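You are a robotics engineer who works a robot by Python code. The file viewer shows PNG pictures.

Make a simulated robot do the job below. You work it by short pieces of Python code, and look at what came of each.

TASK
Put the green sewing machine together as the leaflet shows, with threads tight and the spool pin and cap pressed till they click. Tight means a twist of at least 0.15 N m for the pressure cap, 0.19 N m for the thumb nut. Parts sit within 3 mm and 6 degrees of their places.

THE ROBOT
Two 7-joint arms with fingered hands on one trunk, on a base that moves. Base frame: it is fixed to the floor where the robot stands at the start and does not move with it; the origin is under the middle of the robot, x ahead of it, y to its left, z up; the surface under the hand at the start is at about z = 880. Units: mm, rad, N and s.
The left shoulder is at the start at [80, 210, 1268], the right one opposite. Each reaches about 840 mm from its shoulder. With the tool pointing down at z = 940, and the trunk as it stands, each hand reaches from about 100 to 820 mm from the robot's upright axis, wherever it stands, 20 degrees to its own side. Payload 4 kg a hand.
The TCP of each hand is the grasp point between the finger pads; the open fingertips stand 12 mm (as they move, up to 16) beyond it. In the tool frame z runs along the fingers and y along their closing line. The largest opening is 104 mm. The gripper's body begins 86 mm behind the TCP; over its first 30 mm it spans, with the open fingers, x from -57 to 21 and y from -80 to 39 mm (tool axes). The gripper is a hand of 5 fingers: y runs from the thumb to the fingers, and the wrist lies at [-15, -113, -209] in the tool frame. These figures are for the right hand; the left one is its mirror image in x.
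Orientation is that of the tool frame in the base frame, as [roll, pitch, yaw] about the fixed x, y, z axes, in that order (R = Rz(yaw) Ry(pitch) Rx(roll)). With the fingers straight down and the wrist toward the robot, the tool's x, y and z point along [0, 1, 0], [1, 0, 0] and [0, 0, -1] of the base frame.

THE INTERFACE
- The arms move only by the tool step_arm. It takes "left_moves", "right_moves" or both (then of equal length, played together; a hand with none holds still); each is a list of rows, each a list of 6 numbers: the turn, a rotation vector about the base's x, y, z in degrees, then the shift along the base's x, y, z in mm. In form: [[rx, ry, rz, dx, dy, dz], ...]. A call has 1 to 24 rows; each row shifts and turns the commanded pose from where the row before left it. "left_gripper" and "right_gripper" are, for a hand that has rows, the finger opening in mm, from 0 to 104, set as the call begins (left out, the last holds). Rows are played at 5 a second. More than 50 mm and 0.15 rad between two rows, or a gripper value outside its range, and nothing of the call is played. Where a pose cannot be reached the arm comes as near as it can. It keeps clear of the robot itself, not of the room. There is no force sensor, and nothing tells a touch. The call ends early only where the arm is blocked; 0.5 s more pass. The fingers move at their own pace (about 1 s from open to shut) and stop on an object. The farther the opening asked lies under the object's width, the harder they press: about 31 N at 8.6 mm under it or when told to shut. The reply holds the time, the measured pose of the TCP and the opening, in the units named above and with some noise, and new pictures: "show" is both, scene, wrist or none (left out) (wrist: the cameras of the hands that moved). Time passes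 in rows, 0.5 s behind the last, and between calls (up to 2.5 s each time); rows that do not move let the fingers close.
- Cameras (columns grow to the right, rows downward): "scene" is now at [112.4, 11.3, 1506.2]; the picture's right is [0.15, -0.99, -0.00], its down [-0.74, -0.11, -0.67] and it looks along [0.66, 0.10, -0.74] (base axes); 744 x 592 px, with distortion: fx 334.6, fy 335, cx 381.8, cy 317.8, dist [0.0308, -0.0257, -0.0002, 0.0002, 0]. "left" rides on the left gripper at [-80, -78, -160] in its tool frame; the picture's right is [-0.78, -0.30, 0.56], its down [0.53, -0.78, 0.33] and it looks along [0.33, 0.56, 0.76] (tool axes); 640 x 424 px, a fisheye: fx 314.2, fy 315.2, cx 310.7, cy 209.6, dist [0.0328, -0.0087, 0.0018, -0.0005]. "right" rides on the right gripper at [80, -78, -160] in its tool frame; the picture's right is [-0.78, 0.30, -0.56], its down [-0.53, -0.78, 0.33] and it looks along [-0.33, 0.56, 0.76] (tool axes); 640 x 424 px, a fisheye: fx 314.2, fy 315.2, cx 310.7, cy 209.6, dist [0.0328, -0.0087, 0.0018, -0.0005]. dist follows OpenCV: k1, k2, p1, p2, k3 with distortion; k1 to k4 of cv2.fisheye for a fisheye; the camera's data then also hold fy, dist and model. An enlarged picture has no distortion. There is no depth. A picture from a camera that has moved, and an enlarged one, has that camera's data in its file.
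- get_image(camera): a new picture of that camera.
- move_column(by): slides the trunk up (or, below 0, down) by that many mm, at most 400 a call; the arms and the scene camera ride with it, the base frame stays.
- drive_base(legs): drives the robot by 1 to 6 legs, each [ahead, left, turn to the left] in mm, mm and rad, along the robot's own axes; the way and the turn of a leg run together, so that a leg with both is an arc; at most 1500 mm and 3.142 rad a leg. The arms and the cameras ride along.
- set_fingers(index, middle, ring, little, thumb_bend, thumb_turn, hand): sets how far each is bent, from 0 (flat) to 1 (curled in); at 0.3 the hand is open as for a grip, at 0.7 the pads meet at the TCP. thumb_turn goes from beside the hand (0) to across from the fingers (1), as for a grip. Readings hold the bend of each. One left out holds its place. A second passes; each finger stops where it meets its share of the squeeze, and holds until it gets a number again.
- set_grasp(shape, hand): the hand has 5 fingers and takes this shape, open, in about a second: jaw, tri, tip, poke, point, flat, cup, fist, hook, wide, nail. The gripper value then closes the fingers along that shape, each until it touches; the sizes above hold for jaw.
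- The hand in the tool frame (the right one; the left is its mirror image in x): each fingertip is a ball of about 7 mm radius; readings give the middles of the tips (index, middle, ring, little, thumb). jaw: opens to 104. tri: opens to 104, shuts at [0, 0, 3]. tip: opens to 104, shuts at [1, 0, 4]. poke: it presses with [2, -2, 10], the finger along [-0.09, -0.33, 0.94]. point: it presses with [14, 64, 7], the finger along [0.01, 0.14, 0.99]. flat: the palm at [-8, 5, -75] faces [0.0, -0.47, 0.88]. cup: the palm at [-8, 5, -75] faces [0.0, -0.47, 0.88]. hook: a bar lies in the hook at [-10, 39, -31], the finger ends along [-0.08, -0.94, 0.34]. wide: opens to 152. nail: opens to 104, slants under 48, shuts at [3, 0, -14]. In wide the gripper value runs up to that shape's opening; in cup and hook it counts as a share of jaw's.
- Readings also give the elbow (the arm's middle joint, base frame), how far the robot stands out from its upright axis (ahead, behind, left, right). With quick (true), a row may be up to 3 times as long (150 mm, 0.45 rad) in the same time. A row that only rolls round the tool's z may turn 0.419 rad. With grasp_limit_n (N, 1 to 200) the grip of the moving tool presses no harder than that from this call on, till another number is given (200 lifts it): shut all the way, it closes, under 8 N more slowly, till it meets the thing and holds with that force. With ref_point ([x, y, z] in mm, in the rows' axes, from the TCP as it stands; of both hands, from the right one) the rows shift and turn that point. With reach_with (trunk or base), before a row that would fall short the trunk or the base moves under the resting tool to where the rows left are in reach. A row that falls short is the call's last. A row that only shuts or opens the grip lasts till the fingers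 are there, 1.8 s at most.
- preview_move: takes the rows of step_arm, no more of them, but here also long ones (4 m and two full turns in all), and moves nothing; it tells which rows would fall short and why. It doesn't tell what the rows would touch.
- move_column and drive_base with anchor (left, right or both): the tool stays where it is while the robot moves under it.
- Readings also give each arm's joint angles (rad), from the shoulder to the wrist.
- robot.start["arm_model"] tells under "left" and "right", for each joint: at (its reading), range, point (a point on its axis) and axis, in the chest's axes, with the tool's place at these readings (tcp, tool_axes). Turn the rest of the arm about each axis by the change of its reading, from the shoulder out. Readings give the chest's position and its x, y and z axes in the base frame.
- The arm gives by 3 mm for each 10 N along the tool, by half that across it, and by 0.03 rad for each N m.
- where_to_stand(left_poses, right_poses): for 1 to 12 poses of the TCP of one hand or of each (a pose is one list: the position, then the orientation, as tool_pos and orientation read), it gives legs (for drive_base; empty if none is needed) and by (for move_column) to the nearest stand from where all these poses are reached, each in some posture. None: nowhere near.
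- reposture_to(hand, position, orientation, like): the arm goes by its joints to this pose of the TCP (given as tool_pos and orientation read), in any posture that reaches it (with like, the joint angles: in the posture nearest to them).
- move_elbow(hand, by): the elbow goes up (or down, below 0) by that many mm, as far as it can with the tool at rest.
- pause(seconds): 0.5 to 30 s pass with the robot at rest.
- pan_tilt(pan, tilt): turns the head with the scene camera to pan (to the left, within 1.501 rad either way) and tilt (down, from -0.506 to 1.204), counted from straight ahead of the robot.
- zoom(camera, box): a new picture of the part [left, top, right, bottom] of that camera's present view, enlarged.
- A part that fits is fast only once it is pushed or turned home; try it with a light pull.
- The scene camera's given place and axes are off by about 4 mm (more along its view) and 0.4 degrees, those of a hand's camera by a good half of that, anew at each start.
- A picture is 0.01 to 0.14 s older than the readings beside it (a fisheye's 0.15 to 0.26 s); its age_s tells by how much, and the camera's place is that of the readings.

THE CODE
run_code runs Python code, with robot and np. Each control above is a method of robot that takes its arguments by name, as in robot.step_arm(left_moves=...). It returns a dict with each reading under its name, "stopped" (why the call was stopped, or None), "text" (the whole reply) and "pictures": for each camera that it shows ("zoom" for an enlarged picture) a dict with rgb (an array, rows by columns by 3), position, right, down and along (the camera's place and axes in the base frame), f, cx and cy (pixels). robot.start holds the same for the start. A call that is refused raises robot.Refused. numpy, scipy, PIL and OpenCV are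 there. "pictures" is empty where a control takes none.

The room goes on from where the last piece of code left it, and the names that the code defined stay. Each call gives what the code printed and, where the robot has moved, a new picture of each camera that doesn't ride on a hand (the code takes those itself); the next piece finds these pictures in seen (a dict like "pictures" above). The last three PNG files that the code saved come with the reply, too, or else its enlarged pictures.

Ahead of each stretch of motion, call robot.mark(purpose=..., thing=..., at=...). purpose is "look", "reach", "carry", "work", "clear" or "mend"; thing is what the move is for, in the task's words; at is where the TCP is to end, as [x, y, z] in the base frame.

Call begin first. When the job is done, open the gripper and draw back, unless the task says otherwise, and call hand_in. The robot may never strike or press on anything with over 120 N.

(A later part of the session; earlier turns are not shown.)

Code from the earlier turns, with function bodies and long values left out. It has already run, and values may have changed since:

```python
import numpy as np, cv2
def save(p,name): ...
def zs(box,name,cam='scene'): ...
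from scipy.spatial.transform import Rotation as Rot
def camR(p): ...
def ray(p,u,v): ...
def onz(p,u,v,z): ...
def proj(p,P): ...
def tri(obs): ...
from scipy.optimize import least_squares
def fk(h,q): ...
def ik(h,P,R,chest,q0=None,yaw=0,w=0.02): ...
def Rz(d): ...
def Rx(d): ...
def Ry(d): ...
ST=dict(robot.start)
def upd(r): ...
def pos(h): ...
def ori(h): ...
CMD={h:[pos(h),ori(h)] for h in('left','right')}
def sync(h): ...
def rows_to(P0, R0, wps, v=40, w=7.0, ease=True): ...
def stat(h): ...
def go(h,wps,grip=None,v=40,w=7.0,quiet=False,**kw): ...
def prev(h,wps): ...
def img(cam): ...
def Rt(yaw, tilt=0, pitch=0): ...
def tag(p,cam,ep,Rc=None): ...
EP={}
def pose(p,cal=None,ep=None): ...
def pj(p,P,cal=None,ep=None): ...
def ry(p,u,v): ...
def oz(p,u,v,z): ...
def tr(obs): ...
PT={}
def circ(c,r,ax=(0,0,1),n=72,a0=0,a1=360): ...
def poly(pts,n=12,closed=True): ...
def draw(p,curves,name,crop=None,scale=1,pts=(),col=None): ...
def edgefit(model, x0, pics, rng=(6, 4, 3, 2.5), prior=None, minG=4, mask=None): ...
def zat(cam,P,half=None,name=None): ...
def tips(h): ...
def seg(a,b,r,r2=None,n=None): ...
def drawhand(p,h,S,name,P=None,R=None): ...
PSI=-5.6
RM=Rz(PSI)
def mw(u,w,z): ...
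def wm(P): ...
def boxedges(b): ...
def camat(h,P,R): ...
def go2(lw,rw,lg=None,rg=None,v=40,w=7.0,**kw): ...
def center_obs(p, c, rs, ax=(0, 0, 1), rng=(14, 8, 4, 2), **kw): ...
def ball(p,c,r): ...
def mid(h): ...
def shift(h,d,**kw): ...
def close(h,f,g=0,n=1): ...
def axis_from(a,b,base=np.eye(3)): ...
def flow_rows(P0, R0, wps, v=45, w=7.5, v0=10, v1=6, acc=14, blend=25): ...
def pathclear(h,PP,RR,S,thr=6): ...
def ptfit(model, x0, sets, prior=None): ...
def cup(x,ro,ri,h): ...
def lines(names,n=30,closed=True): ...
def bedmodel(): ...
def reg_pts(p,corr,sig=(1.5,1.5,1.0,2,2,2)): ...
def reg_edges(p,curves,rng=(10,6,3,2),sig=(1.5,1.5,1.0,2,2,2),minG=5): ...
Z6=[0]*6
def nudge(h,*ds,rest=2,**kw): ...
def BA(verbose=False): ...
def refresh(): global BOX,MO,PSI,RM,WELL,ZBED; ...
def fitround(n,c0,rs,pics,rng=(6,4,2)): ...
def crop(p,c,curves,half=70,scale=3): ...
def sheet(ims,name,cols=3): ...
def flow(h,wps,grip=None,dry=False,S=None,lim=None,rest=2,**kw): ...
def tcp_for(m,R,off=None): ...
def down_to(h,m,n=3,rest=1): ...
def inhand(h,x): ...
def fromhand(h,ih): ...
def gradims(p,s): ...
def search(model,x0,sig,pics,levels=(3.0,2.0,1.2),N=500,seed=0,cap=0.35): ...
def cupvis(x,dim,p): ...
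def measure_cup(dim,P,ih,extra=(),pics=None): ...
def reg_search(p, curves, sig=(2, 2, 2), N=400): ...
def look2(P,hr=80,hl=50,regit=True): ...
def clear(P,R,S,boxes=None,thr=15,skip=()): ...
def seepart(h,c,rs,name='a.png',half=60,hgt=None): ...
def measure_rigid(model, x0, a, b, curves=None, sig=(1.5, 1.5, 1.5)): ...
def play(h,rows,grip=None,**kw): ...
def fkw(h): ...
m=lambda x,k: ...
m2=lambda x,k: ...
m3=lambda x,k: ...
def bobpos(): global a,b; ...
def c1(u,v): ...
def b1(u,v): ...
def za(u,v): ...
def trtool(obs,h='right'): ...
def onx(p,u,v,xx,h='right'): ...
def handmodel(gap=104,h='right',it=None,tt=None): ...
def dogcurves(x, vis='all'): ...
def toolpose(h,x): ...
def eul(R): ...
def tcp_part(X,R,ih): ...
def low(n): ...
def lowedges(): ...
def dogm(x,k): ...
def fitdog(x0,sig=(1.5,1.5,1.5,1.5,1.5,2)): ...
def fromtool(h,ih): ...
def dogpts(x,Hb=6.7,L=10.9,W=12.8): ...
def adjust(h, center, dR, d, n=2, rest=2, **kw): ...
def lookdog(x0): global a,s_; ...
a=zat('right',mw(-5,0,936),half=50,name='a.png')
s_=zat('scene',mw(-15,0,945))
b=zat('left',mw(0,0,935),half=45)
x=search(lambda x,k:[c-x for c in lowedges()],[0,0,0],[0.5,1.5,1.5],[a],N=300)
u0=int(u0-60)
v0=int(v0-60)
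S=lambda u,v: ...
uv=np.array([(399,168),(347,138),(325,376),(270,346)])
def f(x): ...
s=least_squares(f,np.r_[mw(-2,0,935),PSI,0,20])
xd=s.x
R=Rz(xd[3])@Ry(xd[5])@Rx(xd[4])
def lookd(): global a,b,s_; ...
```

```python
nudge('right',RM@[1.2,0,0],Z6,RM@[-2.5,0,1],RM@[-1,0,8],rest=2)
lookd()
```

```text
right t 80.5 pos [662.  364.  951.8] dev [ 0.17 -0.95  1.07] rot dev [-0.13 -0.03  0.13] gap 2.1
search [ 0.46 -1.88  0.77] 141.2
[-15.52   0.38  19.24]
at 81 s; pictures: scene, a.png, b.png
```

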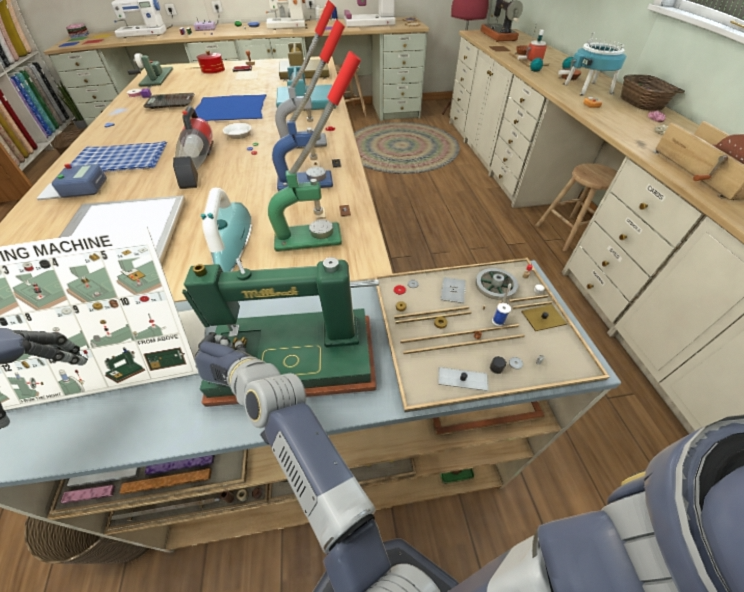

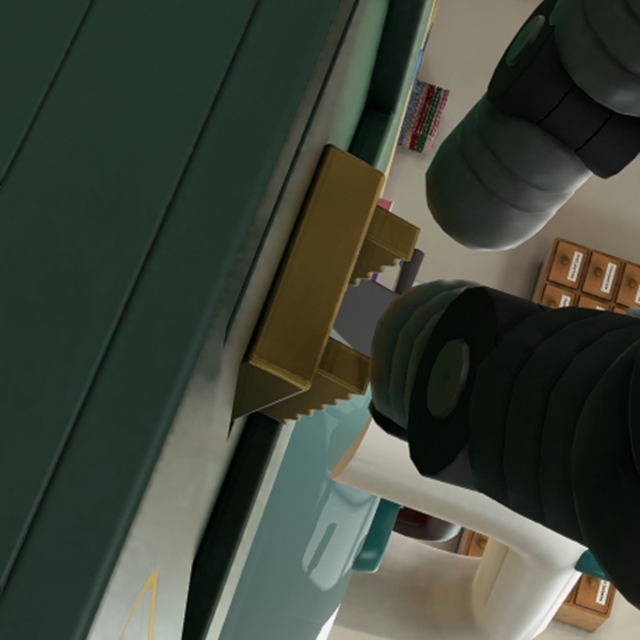

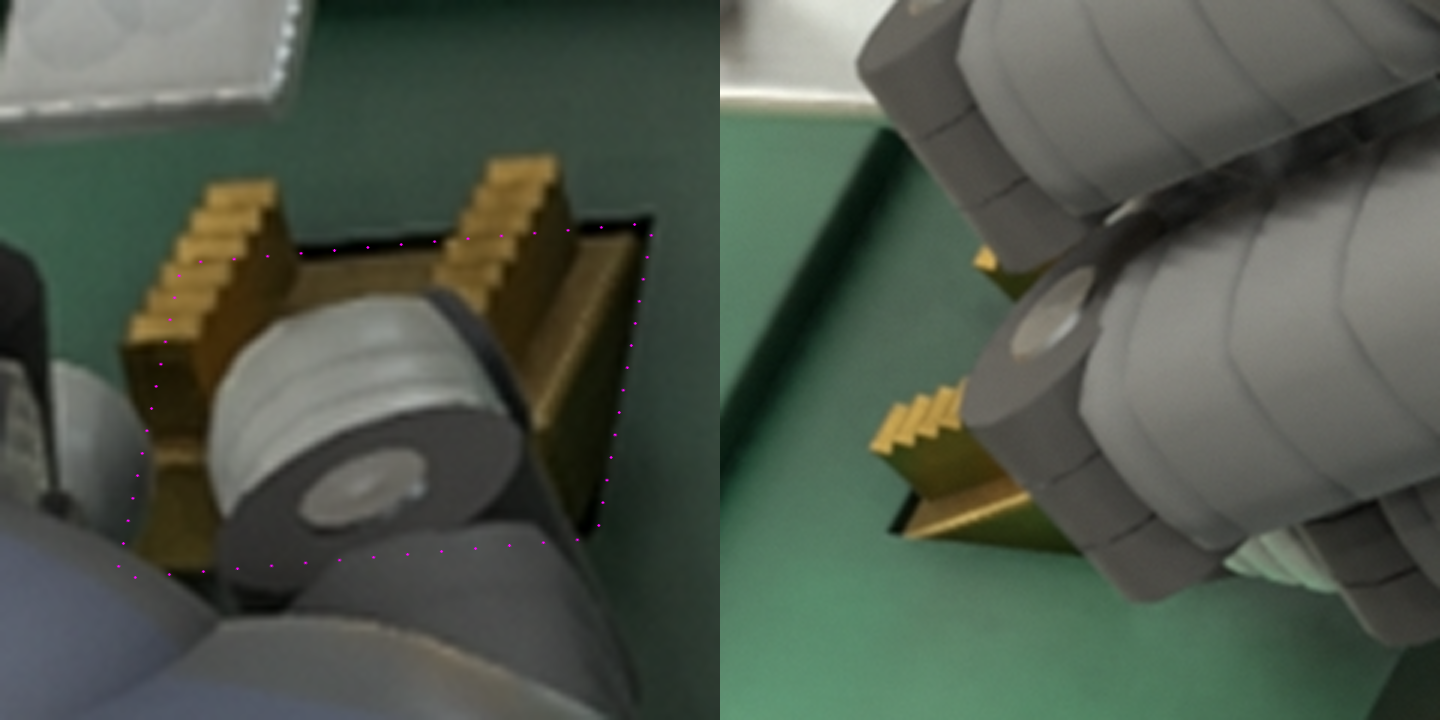

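```python
print(clear(CMD['right'][0]+RM@[8,0,1],CMD['right'][1],handmodel(3)))
nudge('right',RM@[4,0,1.5],RM@[4,0,-0.5],RM@[0,0,-2.5],RM@[-0.3,0,-2],RM@[-0.5,0,-1.5],rest=2)
lookd()
```

```text
{'head': (6.8, [-44, 19, -50]), 'rail': (7.6, [-44, 19, -50]), 'foot': (8.4, [0, -12, -3]), 'bars': (13.9, [0, -12, -3]), 'recB': (10.9, [1, 8, 4])}
right t 82.0 pos [667.6 364.3 946. ] dev [-1.4   0.06  0.27] rot dev [-0.05 -0.16  0.11] gap 4.9
search [-0.15 -1.55  1.14] 122.1
[-10.61   1.5   13.82]
at 82 s; pictures: scene, a.png, b.png
```

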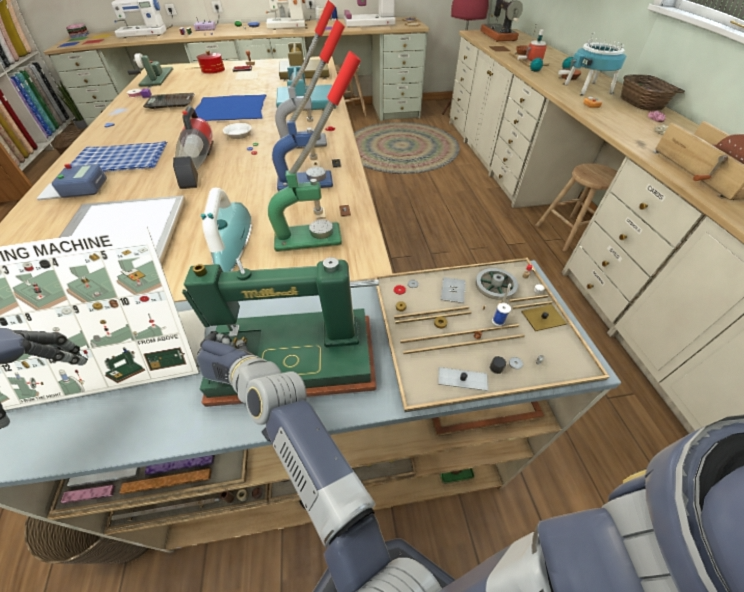

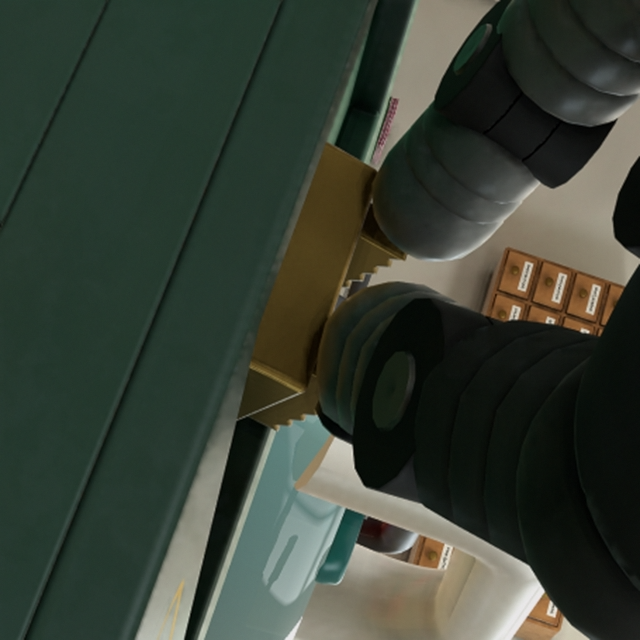

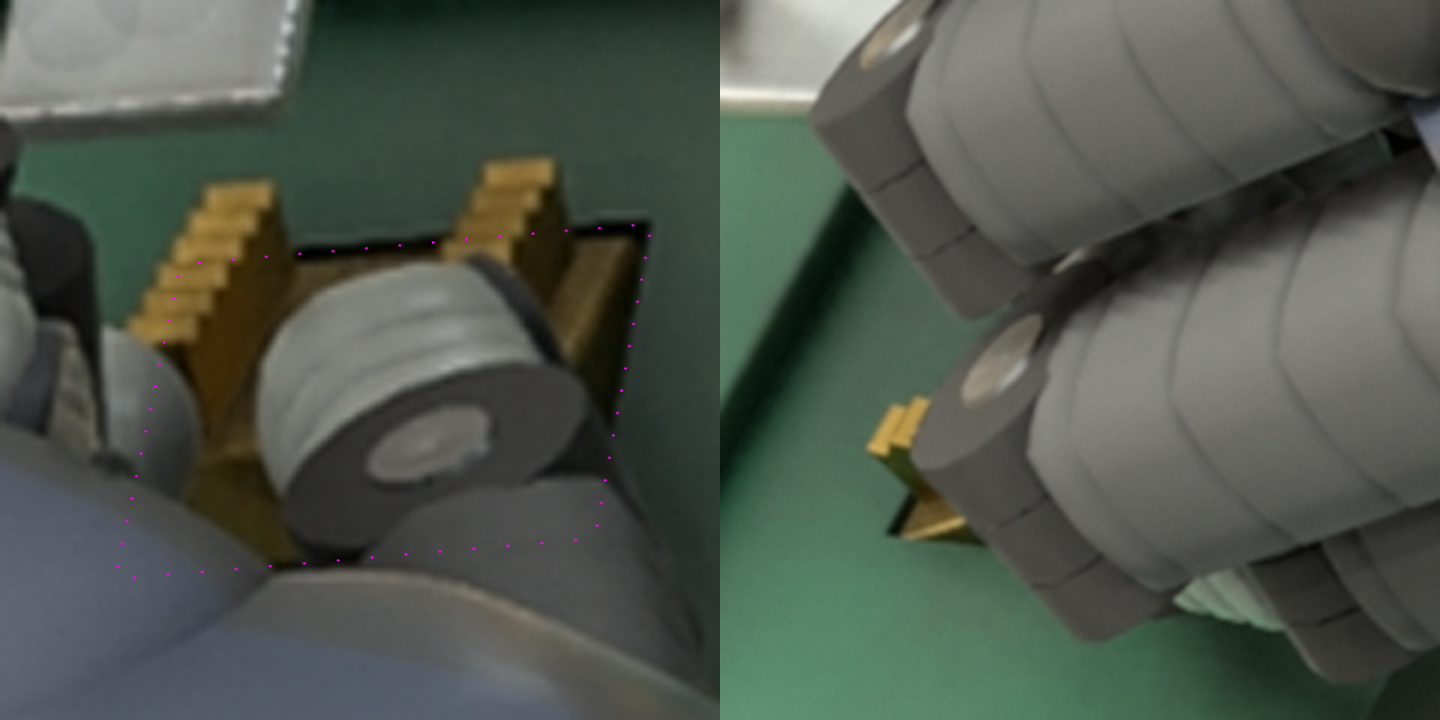

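```python
nudge('right',RM@[0.3,0,-1.7],RM@[0.3,0,-1.6],rest=2)
lookd(); print(ST['right_fingertips'][0],ST['right_fingertips'][4])
```

```text
right t 82.9 pos [666.9 363.6 946.2] dev [-2.69 -0.58  3.77] rot dev [-0.02 -0.16  0.22] gap 2.7
search [-0.7   4.45 -0.65] 117.8
[-12.12   6.66  12.54]
[0.8, 9.3, 4.5] [-1.3, -10.1, 3.2]
at 83 s; pictures: scene, a.png, b.png
```

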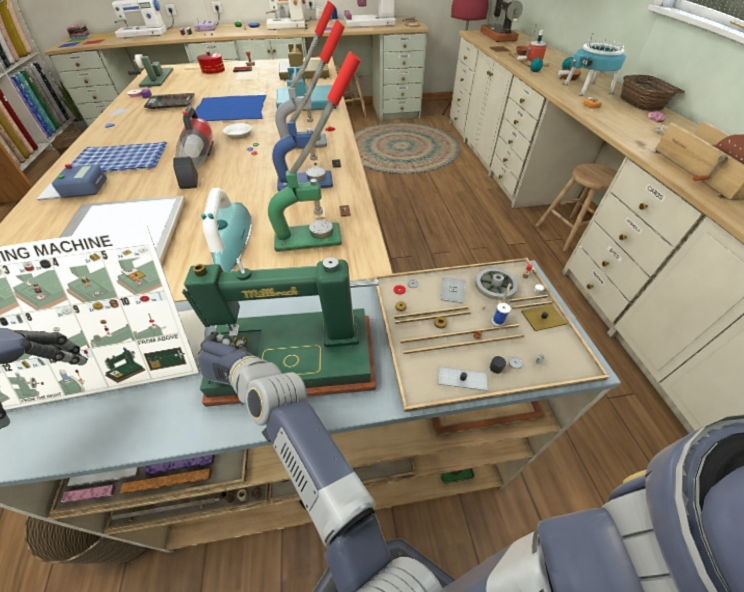

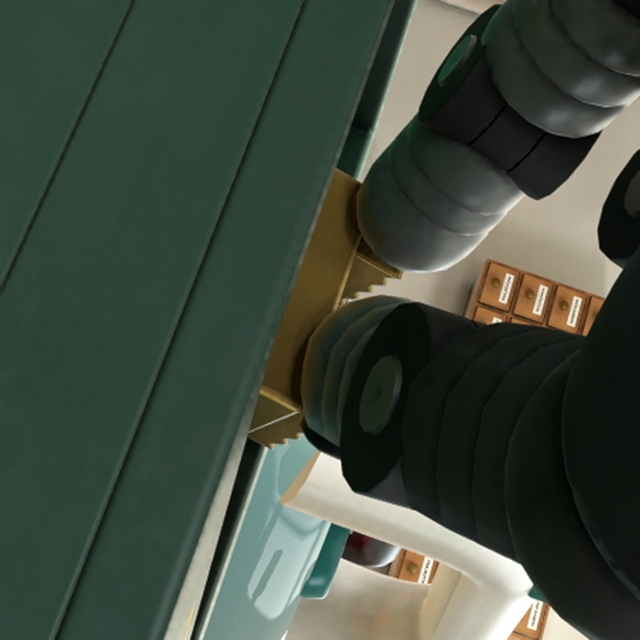

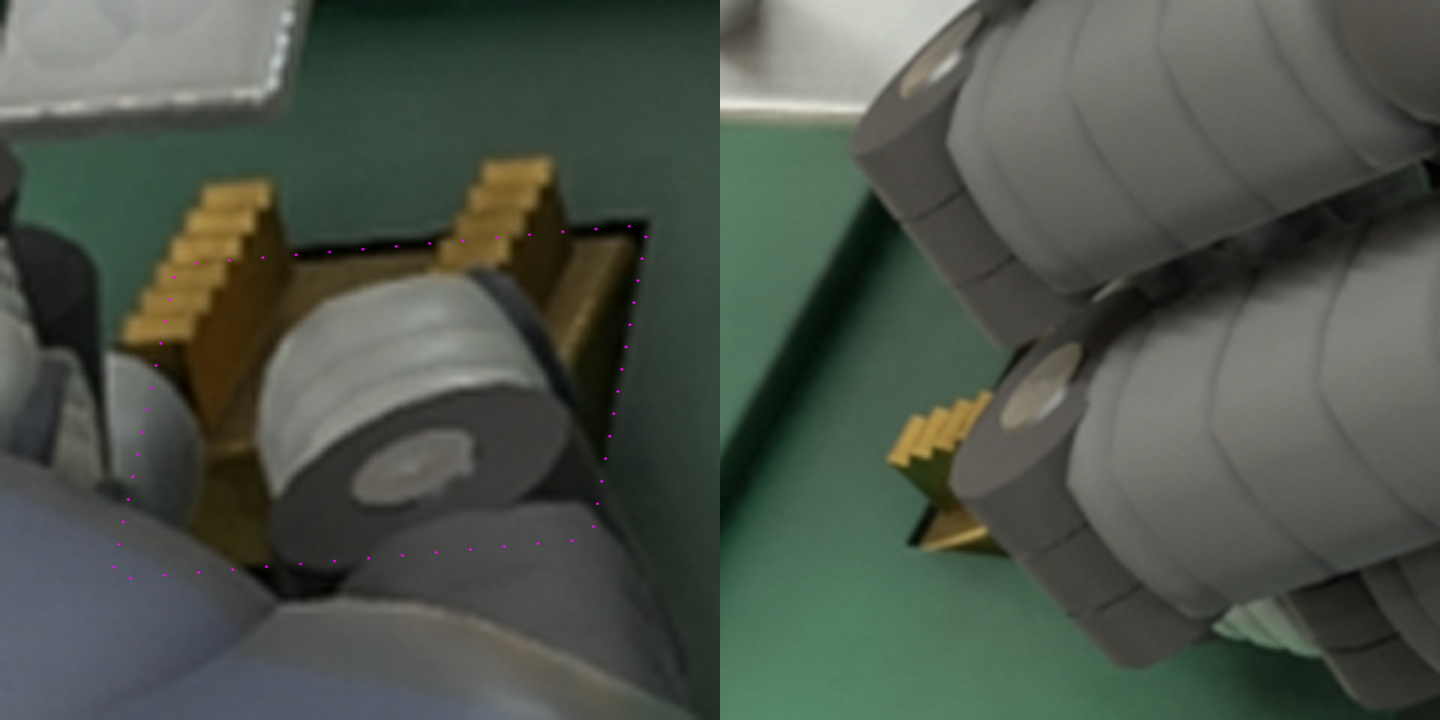

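```python
robot.mark(purpose='mend',thing='feed dog',at=list(mw(-16,0,941)))
# commanded tip middle is now about (-8.5, 0, +10)
nudge('right',RM@[-5,0,3],RM@[-5,0,-1],RM@[0,0,-3.5],RM@[3,0,-0.3],RM@[2,0,-0.4],RM@[1.5,0,-0.6],rest=2)
lookd(); print(ST['right_fingertips'][0],ST['right_fingertips'][4])
```

```text
right t 85.0 pos [664.3 364.2 944.8] dev [-1.81 -0.33  5.17] rot dev [-0.03 -0.62  0.15] gap 3.7
search [-0.4   1.22 -4.28] 130.1
[-14.13   3.81   7.55]
[0.8, 9.3, 4.5] [-1.3, -10.1, 3.2]
at 85 s; pictures: scene, a.png, b.png
```

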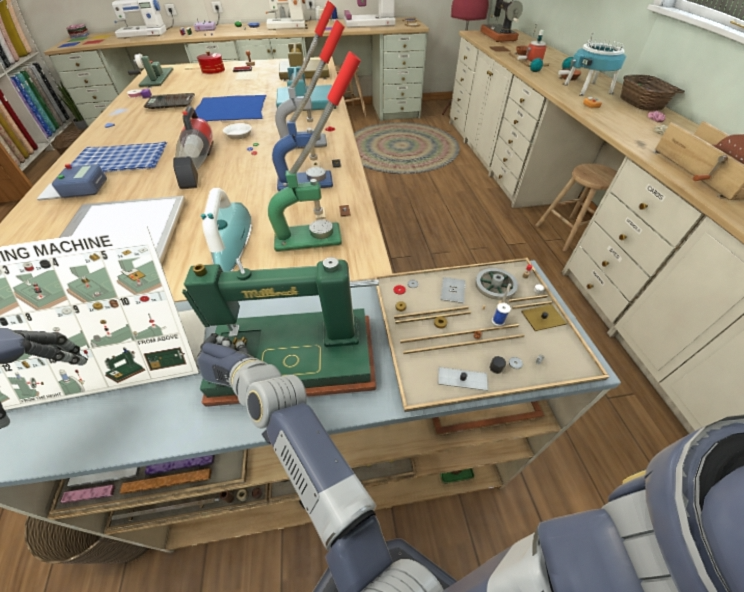

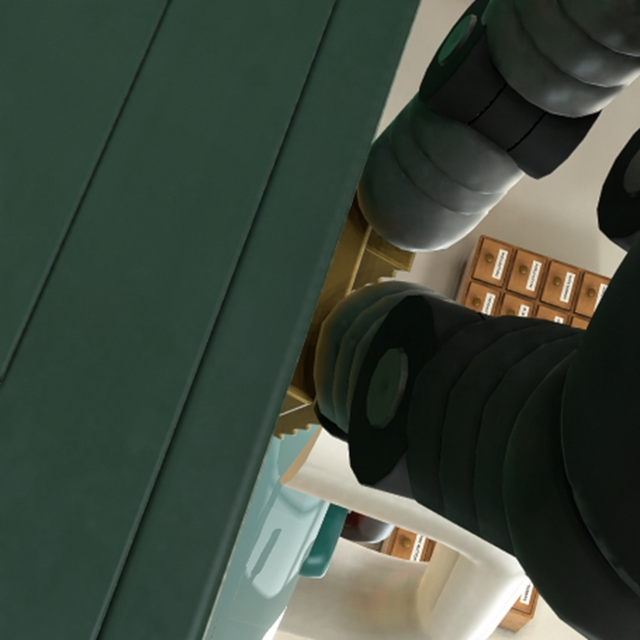

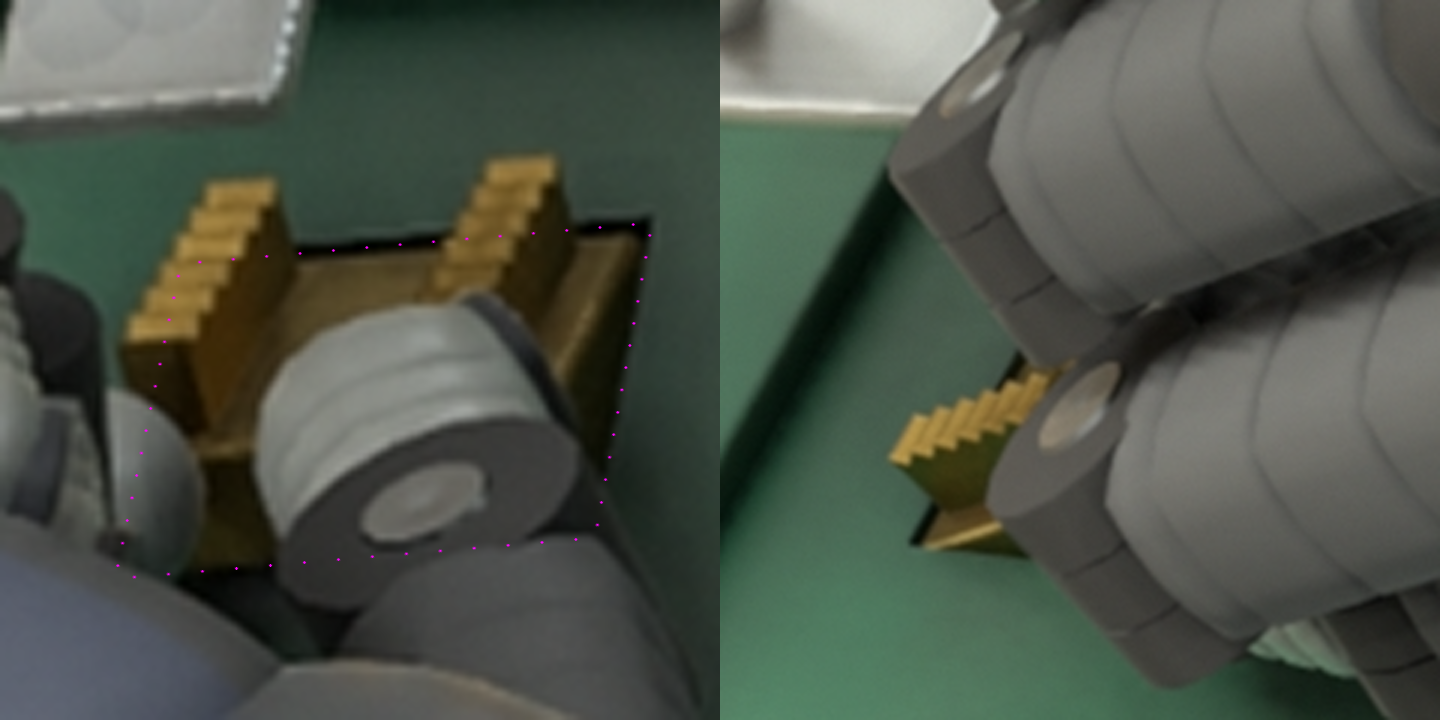

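```python
nudge('right',RM@[-4,0,4],RM@[-3,0,8],rest=2)
s_=zat('scene',mw(-25,10,985),name='a.png'); b=zat('left',mw(-25,10,990),half=55,name='b.png')
reg_search(b,bedmodel(),N=200)
drawhand(s_,'right',handmodel(3),'a.png'); drawhand(b,'right',handmodel(3),'b.png')
```

```text
right t 86.0 pos [657.5 366.2 953.1] dev [-1.65  0.98  1.47] rot dev [-0.03 -0.04  0.22] gap 4.0
search [ 0.82 -1.28 -0.36] 169.2
reg ('left', 86.0) [-0.26  0.02  1.64  0.08  0.09  0.4 ] med 0.22 n 145
at 86 s; pictures: scene, a.png, b.png
```

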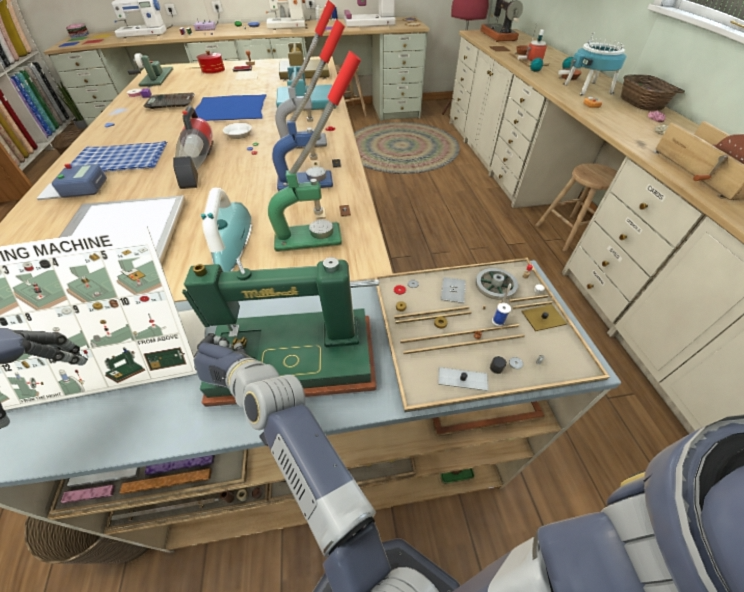

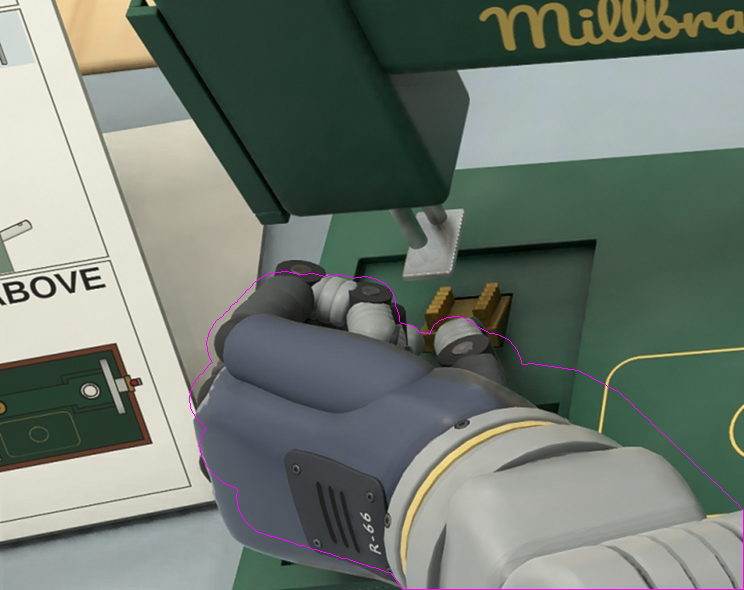

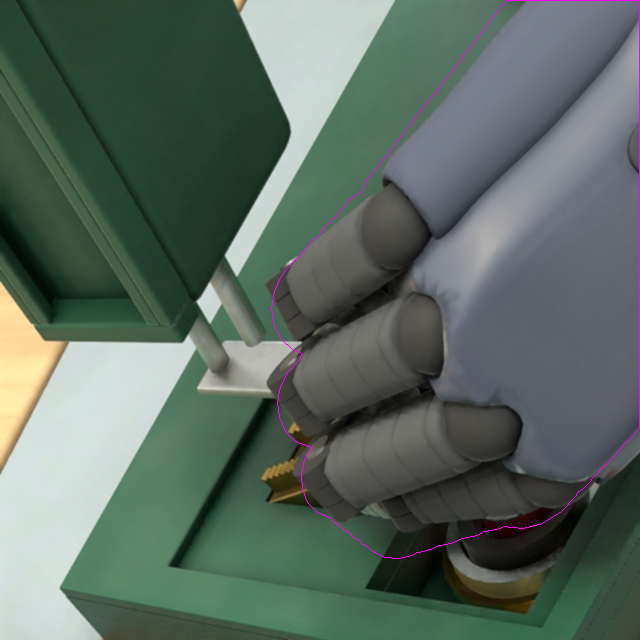

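```python
s_=zat('scene',mw(-15,0,945)); a=zat('right',mw(-5,0,936),half=50); b=zat('left',mw(0,0,935),half=45)
reg_edges(s_,lines(['recBL','recBR','recFR'],50,closed=False)+[np.linspace(PT['footFL'],PT['footFR'],14)],rng=(3,2),sig=(0.7,0.7,0.5,1,1,1))
x=search(lambda x,k:[c-x for c in lowedges()],[0,0,0],[0.5,1.5,1.5],[a],N=300); EP[a['ep']]=np.r_[x,0,0,0]
def dogm(x,k):
    R=Rz(x[3])@Ry(x[5])@Rx(x[4]); f=lambda a,b,n=10:x[:3]+np.linspace(a,b,n)@R.T
    L,W,Hb,Hr=10.8,12.75,7.0,6.5
    if k==0:
        return [f([-L,-W,0],[-L,W,0],14),f([-L,W,0],[-L,W,-5],6),f([-L,-W,0],[-L,-W,-5],6),f([-L,-W,0],[3,-W,0]),f([-9.25,9.85,0.5],[-9.25,9.85,5],5),f([-9.25,-6.25,0.5],[-9.25,-6.25,5.5],5)]
    if k==1: return [f([L,-5,0],[L,5,0],14),f([-8,6.25,0],[9,6.25,0],12),f([-8,6.25,Hr],[9,6.25,Hr],10),f([-8,9.85,Hr],[9,9.85,Hr],10),f([9.25,6.4,Hr+0.2],[9.25,9.7,Hr+0.2],6),f([9.25,-6.4,Hr+0.2],[9.25,-9.7,Hr+0.2],6),f([-6,-6.25,Hr],[8,-6.25,Hr],8),f([-2,-W,0],[L,-W,0],10),f([9.25,-9.85,0.5],[9.25,-9.85,6],6),f([9.25,6.25,0.5],[9.25,6.25,6],6)]
    return [f([9.25,9.85,0.5],[9.25,9.85,6],8),f([0,W,0],[L,W,0],12),f([2,9.85,0],[9,9.85,0],8)]
def fitdog(x0,sig=(1,1,1,1,1,3),pics=None):
    pics=pics or [a,s_,b]
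    x=search(dogm,x0,sig,pics,N=600); x=edgefit(dogm,x,pics,rng=(3,2),minG=2)
    R=Rz(x[3])@Ry(x[5])@Rx(x[4])
    print('dog',wm(x[:3])-[0,0,931.57],'yaw',round(x[3]-PSI,1),'roll,pitch',x[4:])
    for n,c in dict(farL=[10.8,12.75,-7],farR=[10.8,-12.75,-7],fartop=[10.8,0,0],nearL=[-10.8,12.75,-7],nearR=[-10.8,-12.75,-7]).items(): print('  ',n,wm(x[:3]+R@c)-[0,0,931.57])
    sheet([crop(a,x[:3],dogm(x,0)+lowedges()[5:7],half=150,scale=2),crop(s_,x[:3],dogm(x,1)+[np.vstack(bedmodel()[8:])],half=60,scale=5),crop(b,x[:3],dogm(x,2)+[np.vstack(bedmodel()[8:])],half=100,scale=3)],'a.png',3); return x
xd=fitdog(np.r_[mw(1,0.3,934.2),PSI,0,22])
```

```text
reg ('scene', 86.0) [-0.08  0.04 -0.03  0.    0.18  0.09] med 0.2 n 68
search [-1.39 -0.85  0.28] 156.1
search [683.07 359.18 934.42  -5.04  -0.62  20.8 ] 112.4
fit [682.62 359.29 934.52  -3.67  -1.8   19.91] med res 0.52 n 136
dog [ 1.49 -0.21  2.95] yaw 2.0 roll,pitch [-1.8  19.91]
   farL [ 8.69 12.57 -7.68]
   farR [  9.85 -12.89  -6.93]
   fartop [11.64  0.14 -0.73]
   nearL [-11.61  11.86  -0.33]
   nearR [-10.45 -13.6    0.43]
at 86 s; pictures: a.png
```

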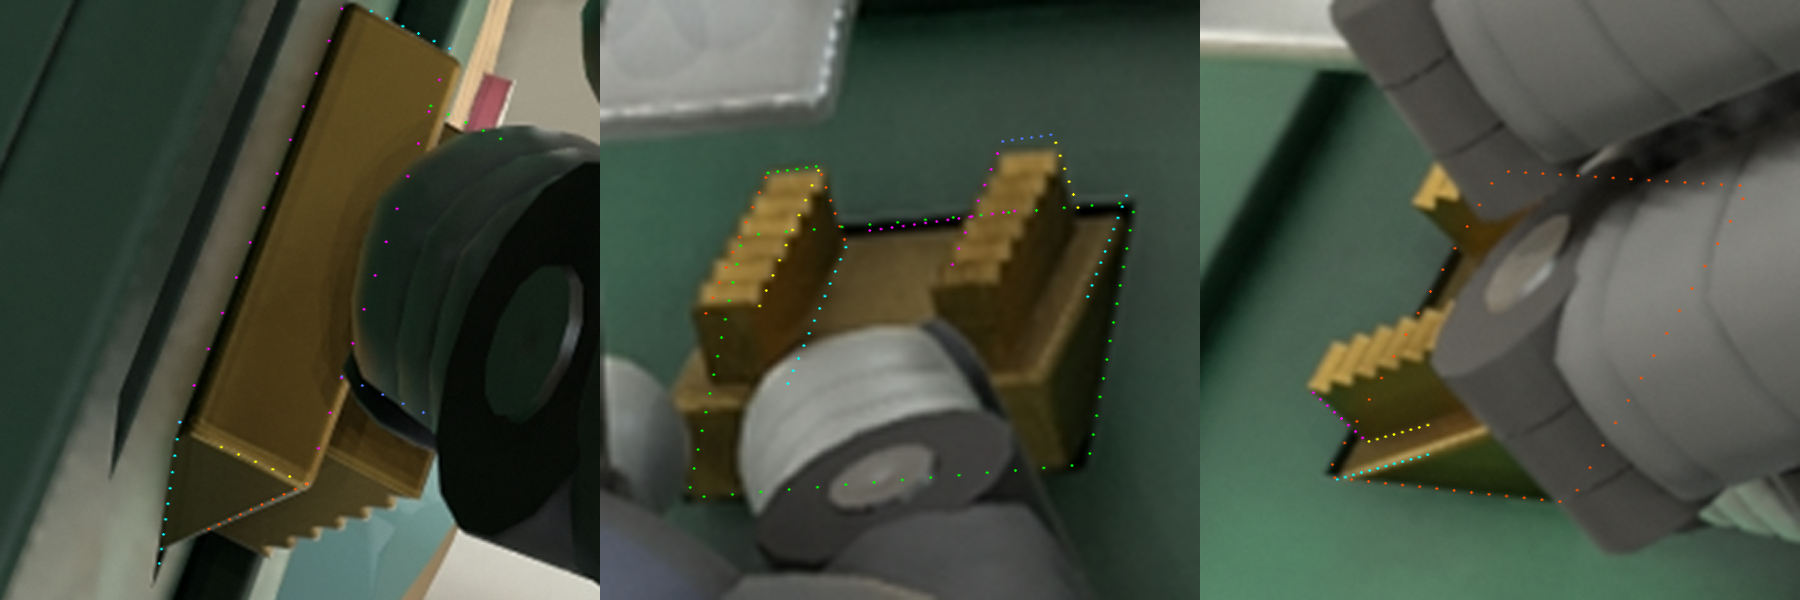

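```python
m0=mid('right')+EP[a['ep']][:3]*[0,1,1]; print(wm(m0)-[0,0,931.57], wm(tcp_for([0,0,0],ori('right'))*-1+CMD['right'][0])-[0,0,931.57])
Rq=Rt(90+PSI,-59.5); print(eul(Rq@CMD['right'][1].T))
tgt=mw(-2.5,0,931.57+9.8)
P1=tcp_for(tgt,Rq)+[0.8,0,-0.8]
rows,_,_=rows_to(*CMD['right'],[(P1+RM@[-15,0,3.5],Rq,8),(P1+RM@[-4,0,0.5],Rq,8),(P1,Rq,5)])
play('right',rows+[Z6]*2,grip=29); stat('right')
lookd()
```

```text
[-20.66   3.09  19.  ] [-19.4    3.04  18.27]
[-1.88 -1.2   5.04]
right t 87.3 pos [675.4 361.1 943.1] dev [-1.26  0.43  0.5 ] rot dev [-0.17  0.27  0.27] gap 26.9
search [-0.47 -1.58  0.52] 141.6
[-2.9  -1.48 10.33]
at 87 s; pictures: scene, a.png, b.png
```

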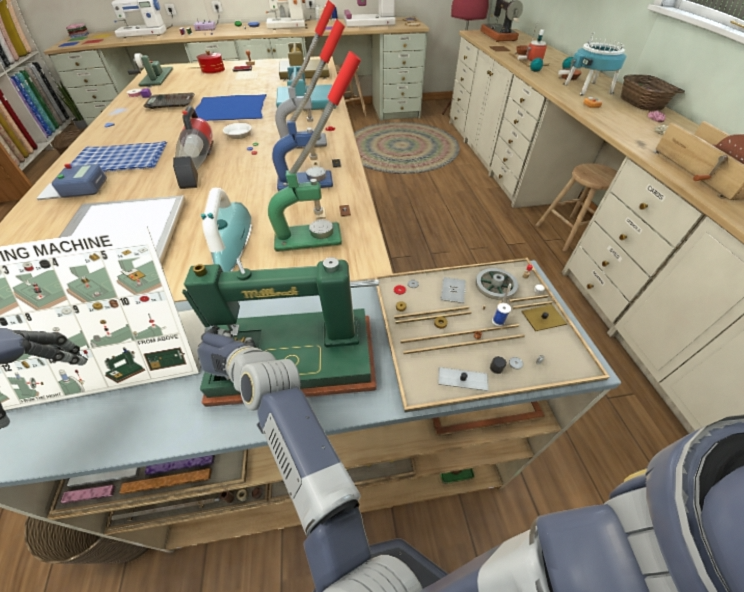

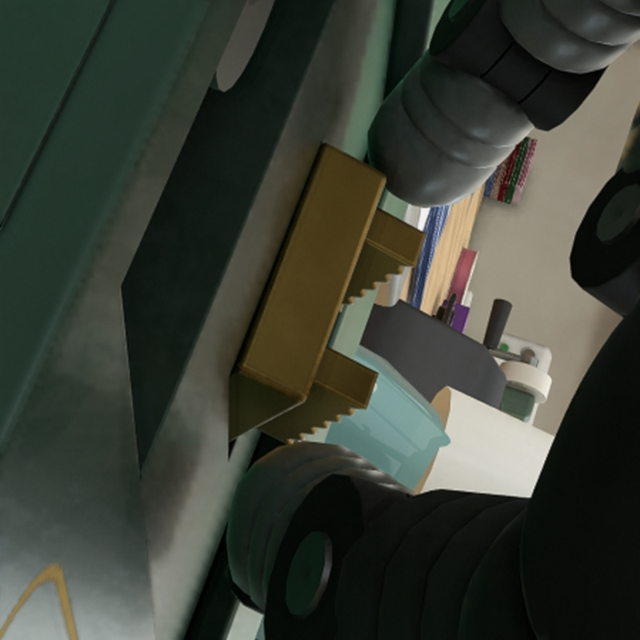

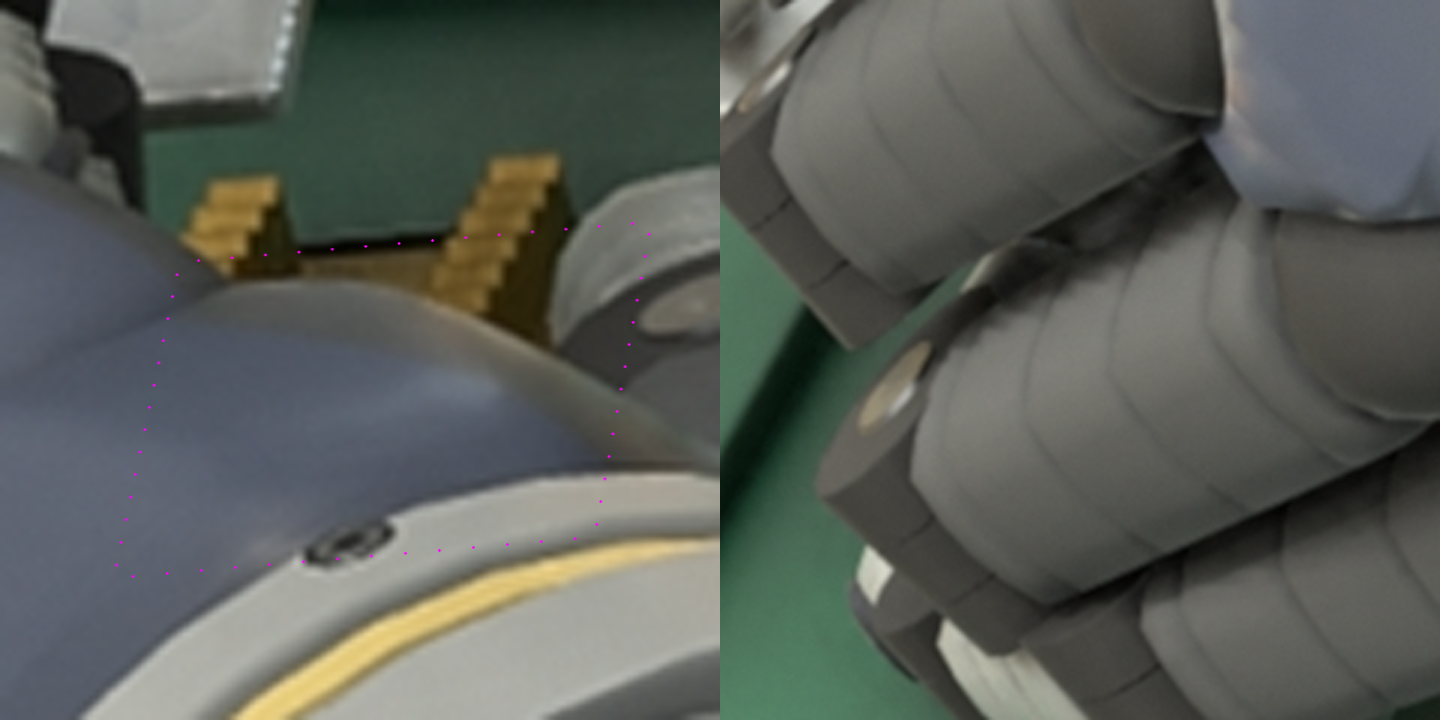

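```python
nudge('right',RM@[0,1.2,-0.8],rest=0)
close('right',6)
piv=mw(-11.3,0,931.6)-EP[a['ep']][:3]*[0,1,1]
dR=Rot.from_rotvec(np.radians(-11)*(RM@[0,1,0])).as_matrix()
adjust('right',piv,dR,RM@[0.5,0,0.3],n=3,rest=2)
lookd(); print(ST['right_fingertips'][0],ST['right_fingertips'][4])
```

```text
right t 87.8 pos [674.3 362.1 941.7] dev [-2.48  0.24 -0.1 ] rot dev [-0.12  0.15  0.19] gap 26.9
right t 88.7 pos [674.9 362.8 943.1] dev [-1.88  0.94  1.3 ] rot dev [-0.12  0.15  0.13] gap 17.6
tips [1.3, 14.8, 4.3] [0.5, -17.4, 2.7] mid [677.31 361.25 940.54]
right t 90.2 pos [674.4 362.  942.5] dev [-0.51 -0.05 -0.32] rot dev [-0.14  0.04 -0.16] gap 15.9
search [0.58 2.3  5.48] 58.9
[-3.12  3.16 15.61]
[0.0, 14.4, 4.2] [-0.8, -16.1, 2.9]
at 90 s; pictures: scene, a.png, b.png
```

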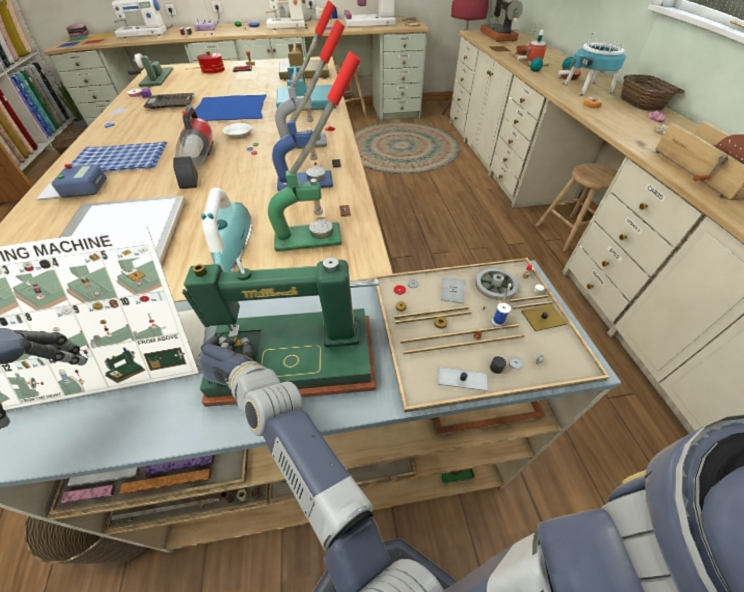

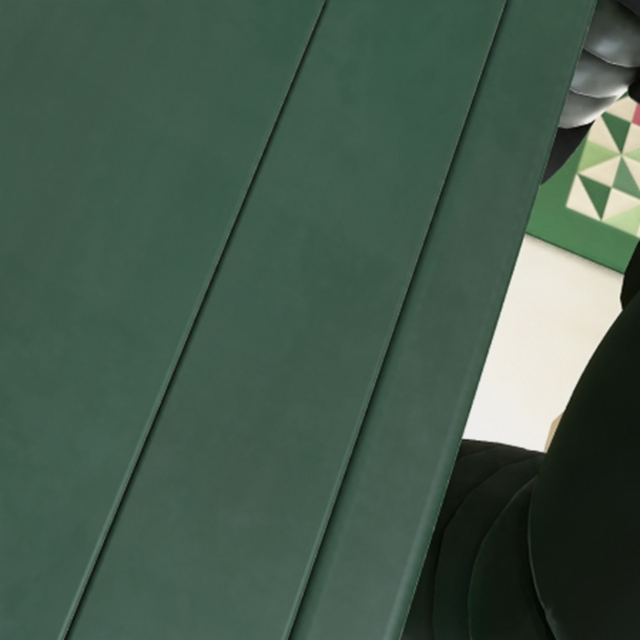

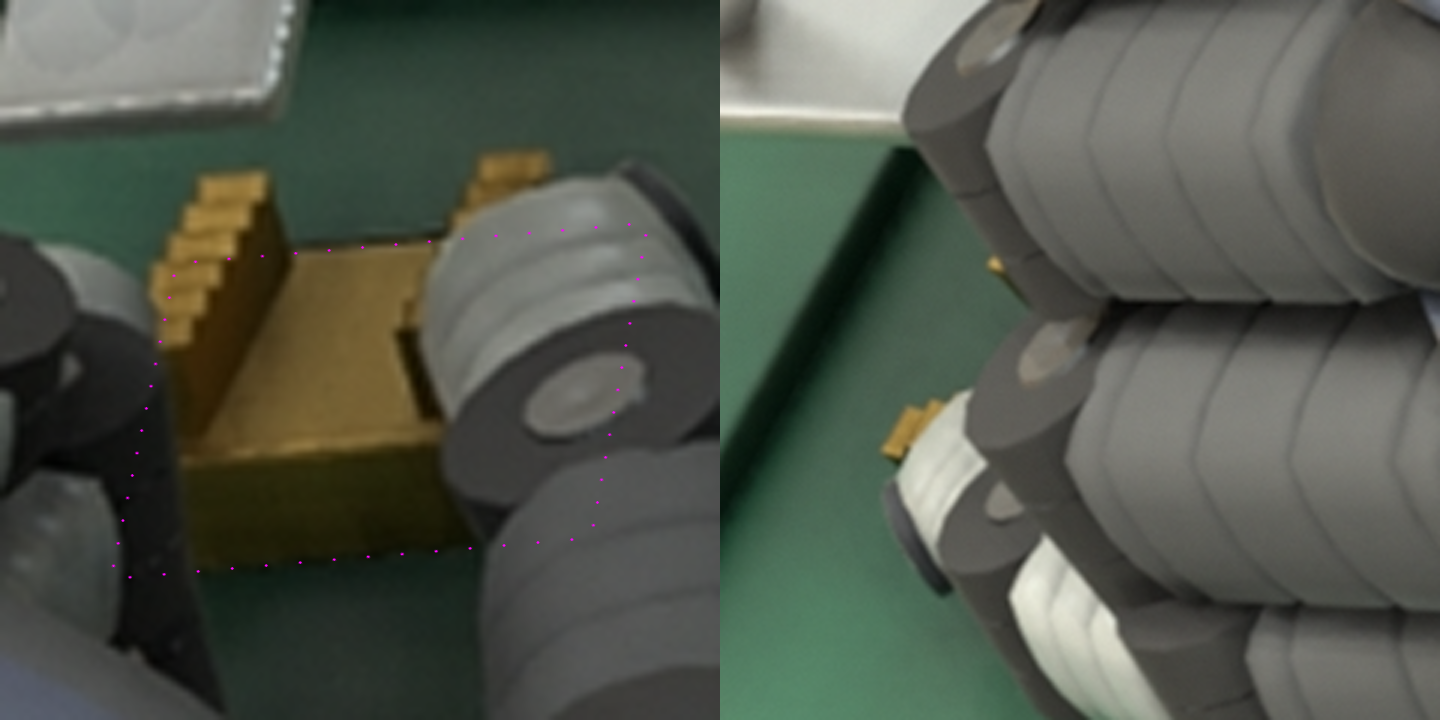

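```python
nudge('right',RM@[-1,0,2.0],RM@[-3,0,1.6],RM@[-6,0,0.6],RM@[-5,0,-0.6],RM@[-4,0,-1.3],rest=1)
s_=zat('scene',mw(-15,0,945)); b=zat('left',mw(0,0,935),half=45)
sheet([crop(s_,mw(-10,0,935),[np.vstack(bedmodel()[4:])],half=72,scale=5),crop(b,mw(-10,0,935),[],half=120,scale=3)],'b.png',2); print(ST['right_fingertips'][0],ST['right_fingertips'][4])
```

```text
right t 91.6 pos [654.5 363.6 946.1] dev [-1.5  -0.33  0.98] rot dev [-0.14  0.04 -0.16] gap 13.7
[0.0, 14.4, 4.2] [0.7, -16.4, 3.5]
at 92 s; pictures: scene, b.png
```

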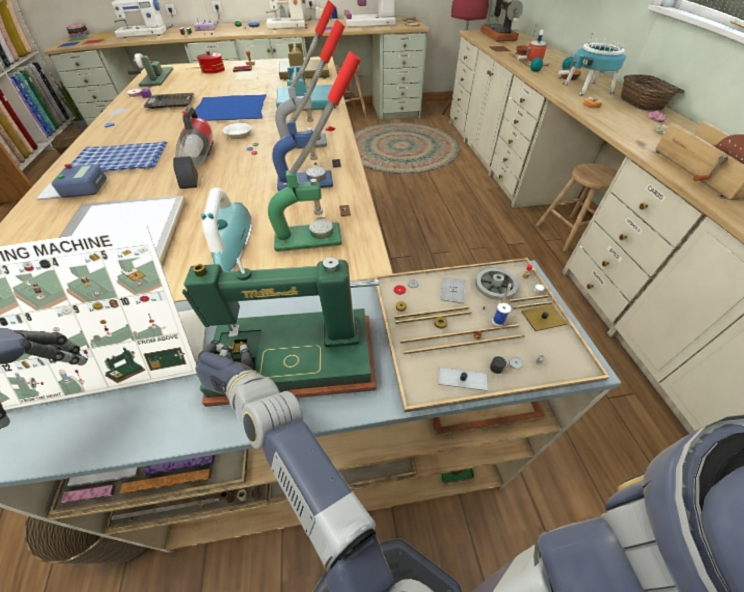

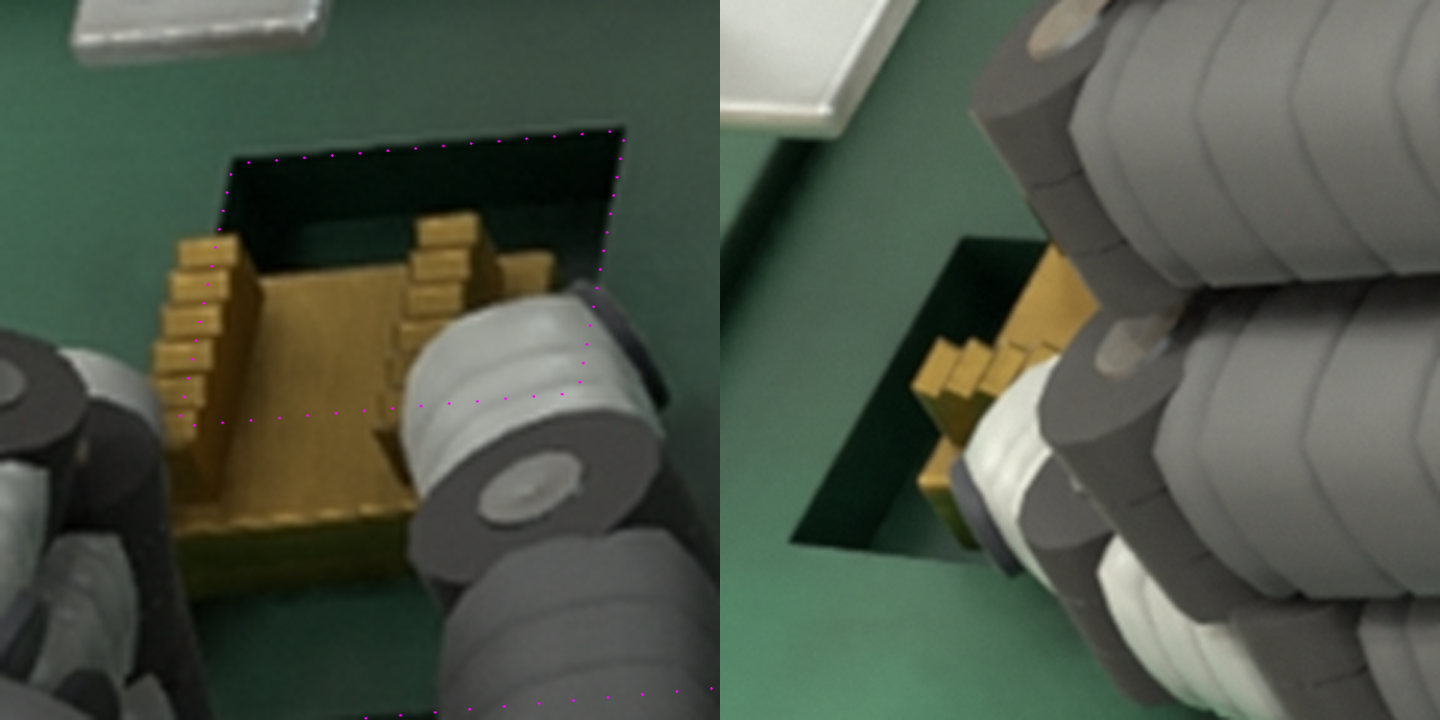

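```python
def cropmap(p,c,half,scale,off=0):
    u,v=pj(p,c)[0]; u0=int(max(0,u-half)); v0=int(max(0,v-half))
    return lambda U,V:np.array((u0+(U-off+.5)/scale-.5,v0+(V+.5)/scale-.5))
S=cropmap(s_,mw(-10,0,935),72,5); Lm=cropmap(b,mw(-10,0,935),120,3,720)
reg_pts(b,[('pkBL',Lm(789,543)),('pkBR',Lm(963,237)),('footFL',Lm(835,108))],sig=(1.5,1.5,1.5,.5,.5,.5))
reg_pts(s_,[('pkBL',S(233,158)),('pkBR',S(626,126))],sig=(.7,.7,.7,.5,.5,.5))
def pnp(x0,obs,dims=None):
    def f(x):
        R=Rz(x[3])@Ry(x[5])@Rx(x[4]); return np.concatenate([pj(p,x[:3]+R@np.array(c))[0]-uv for p,c,uv in obs])
    s=least_squares(f,x0); x=s.x; print('pose',wm(x[:3])-[0,0,931.57],'yaw',round(x[3]-PSI,1),'roll,pitch',x[4:],'res',np.round(s.fun,1)); return x
xd=pnp(np.r_[mw(-15,0,939),PSI,0,0],[(s_,[10.8,-12.75,0],S(556,253)),(s_,[9.25,6.25,0],S(263,287)),(s_,[-9.25,6.25,0],S(218,503)),(s_,[8.8,8.05,6.9],S(207,238)),(s_,[8.8,-8.05,6.9],S(445,215)),(b,[10.8,12.75,0],Lm(919,483)),(b,[10.8,12.75,-7],Lm(964,549)),(b,[8.8,9.85,6.9],Lm(912,385))])
print(wm(mid('right'))-[0,0,931.57])
```

```text
reg ('left', 91.6) [ 0.96 -0.45  0.85 -0.08 -0.01 -0.02] res [ 0.5 -0.3  0.5 -0.6 -1.7  0.8]
reg ('scene', 91.6) [-0.18  0.06 -0.13  0.    0.08  0.04] res [ 0.   0.3 -0.1 -0.1]
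pose [-14.87   0.06   7.6 ] yaw -1.1 roll,pitch [0.5  3.06] res [-0.5 -0.8  0.7 -0.6 -1.7 -1.  -0.  -2.1  0.6 -0.5  0.5  0.7 -0.9  0.2  3.2  0.4]
[-23.4    0.29  12.92]
at 92 s; pictures: none, as the robot has not moved
```

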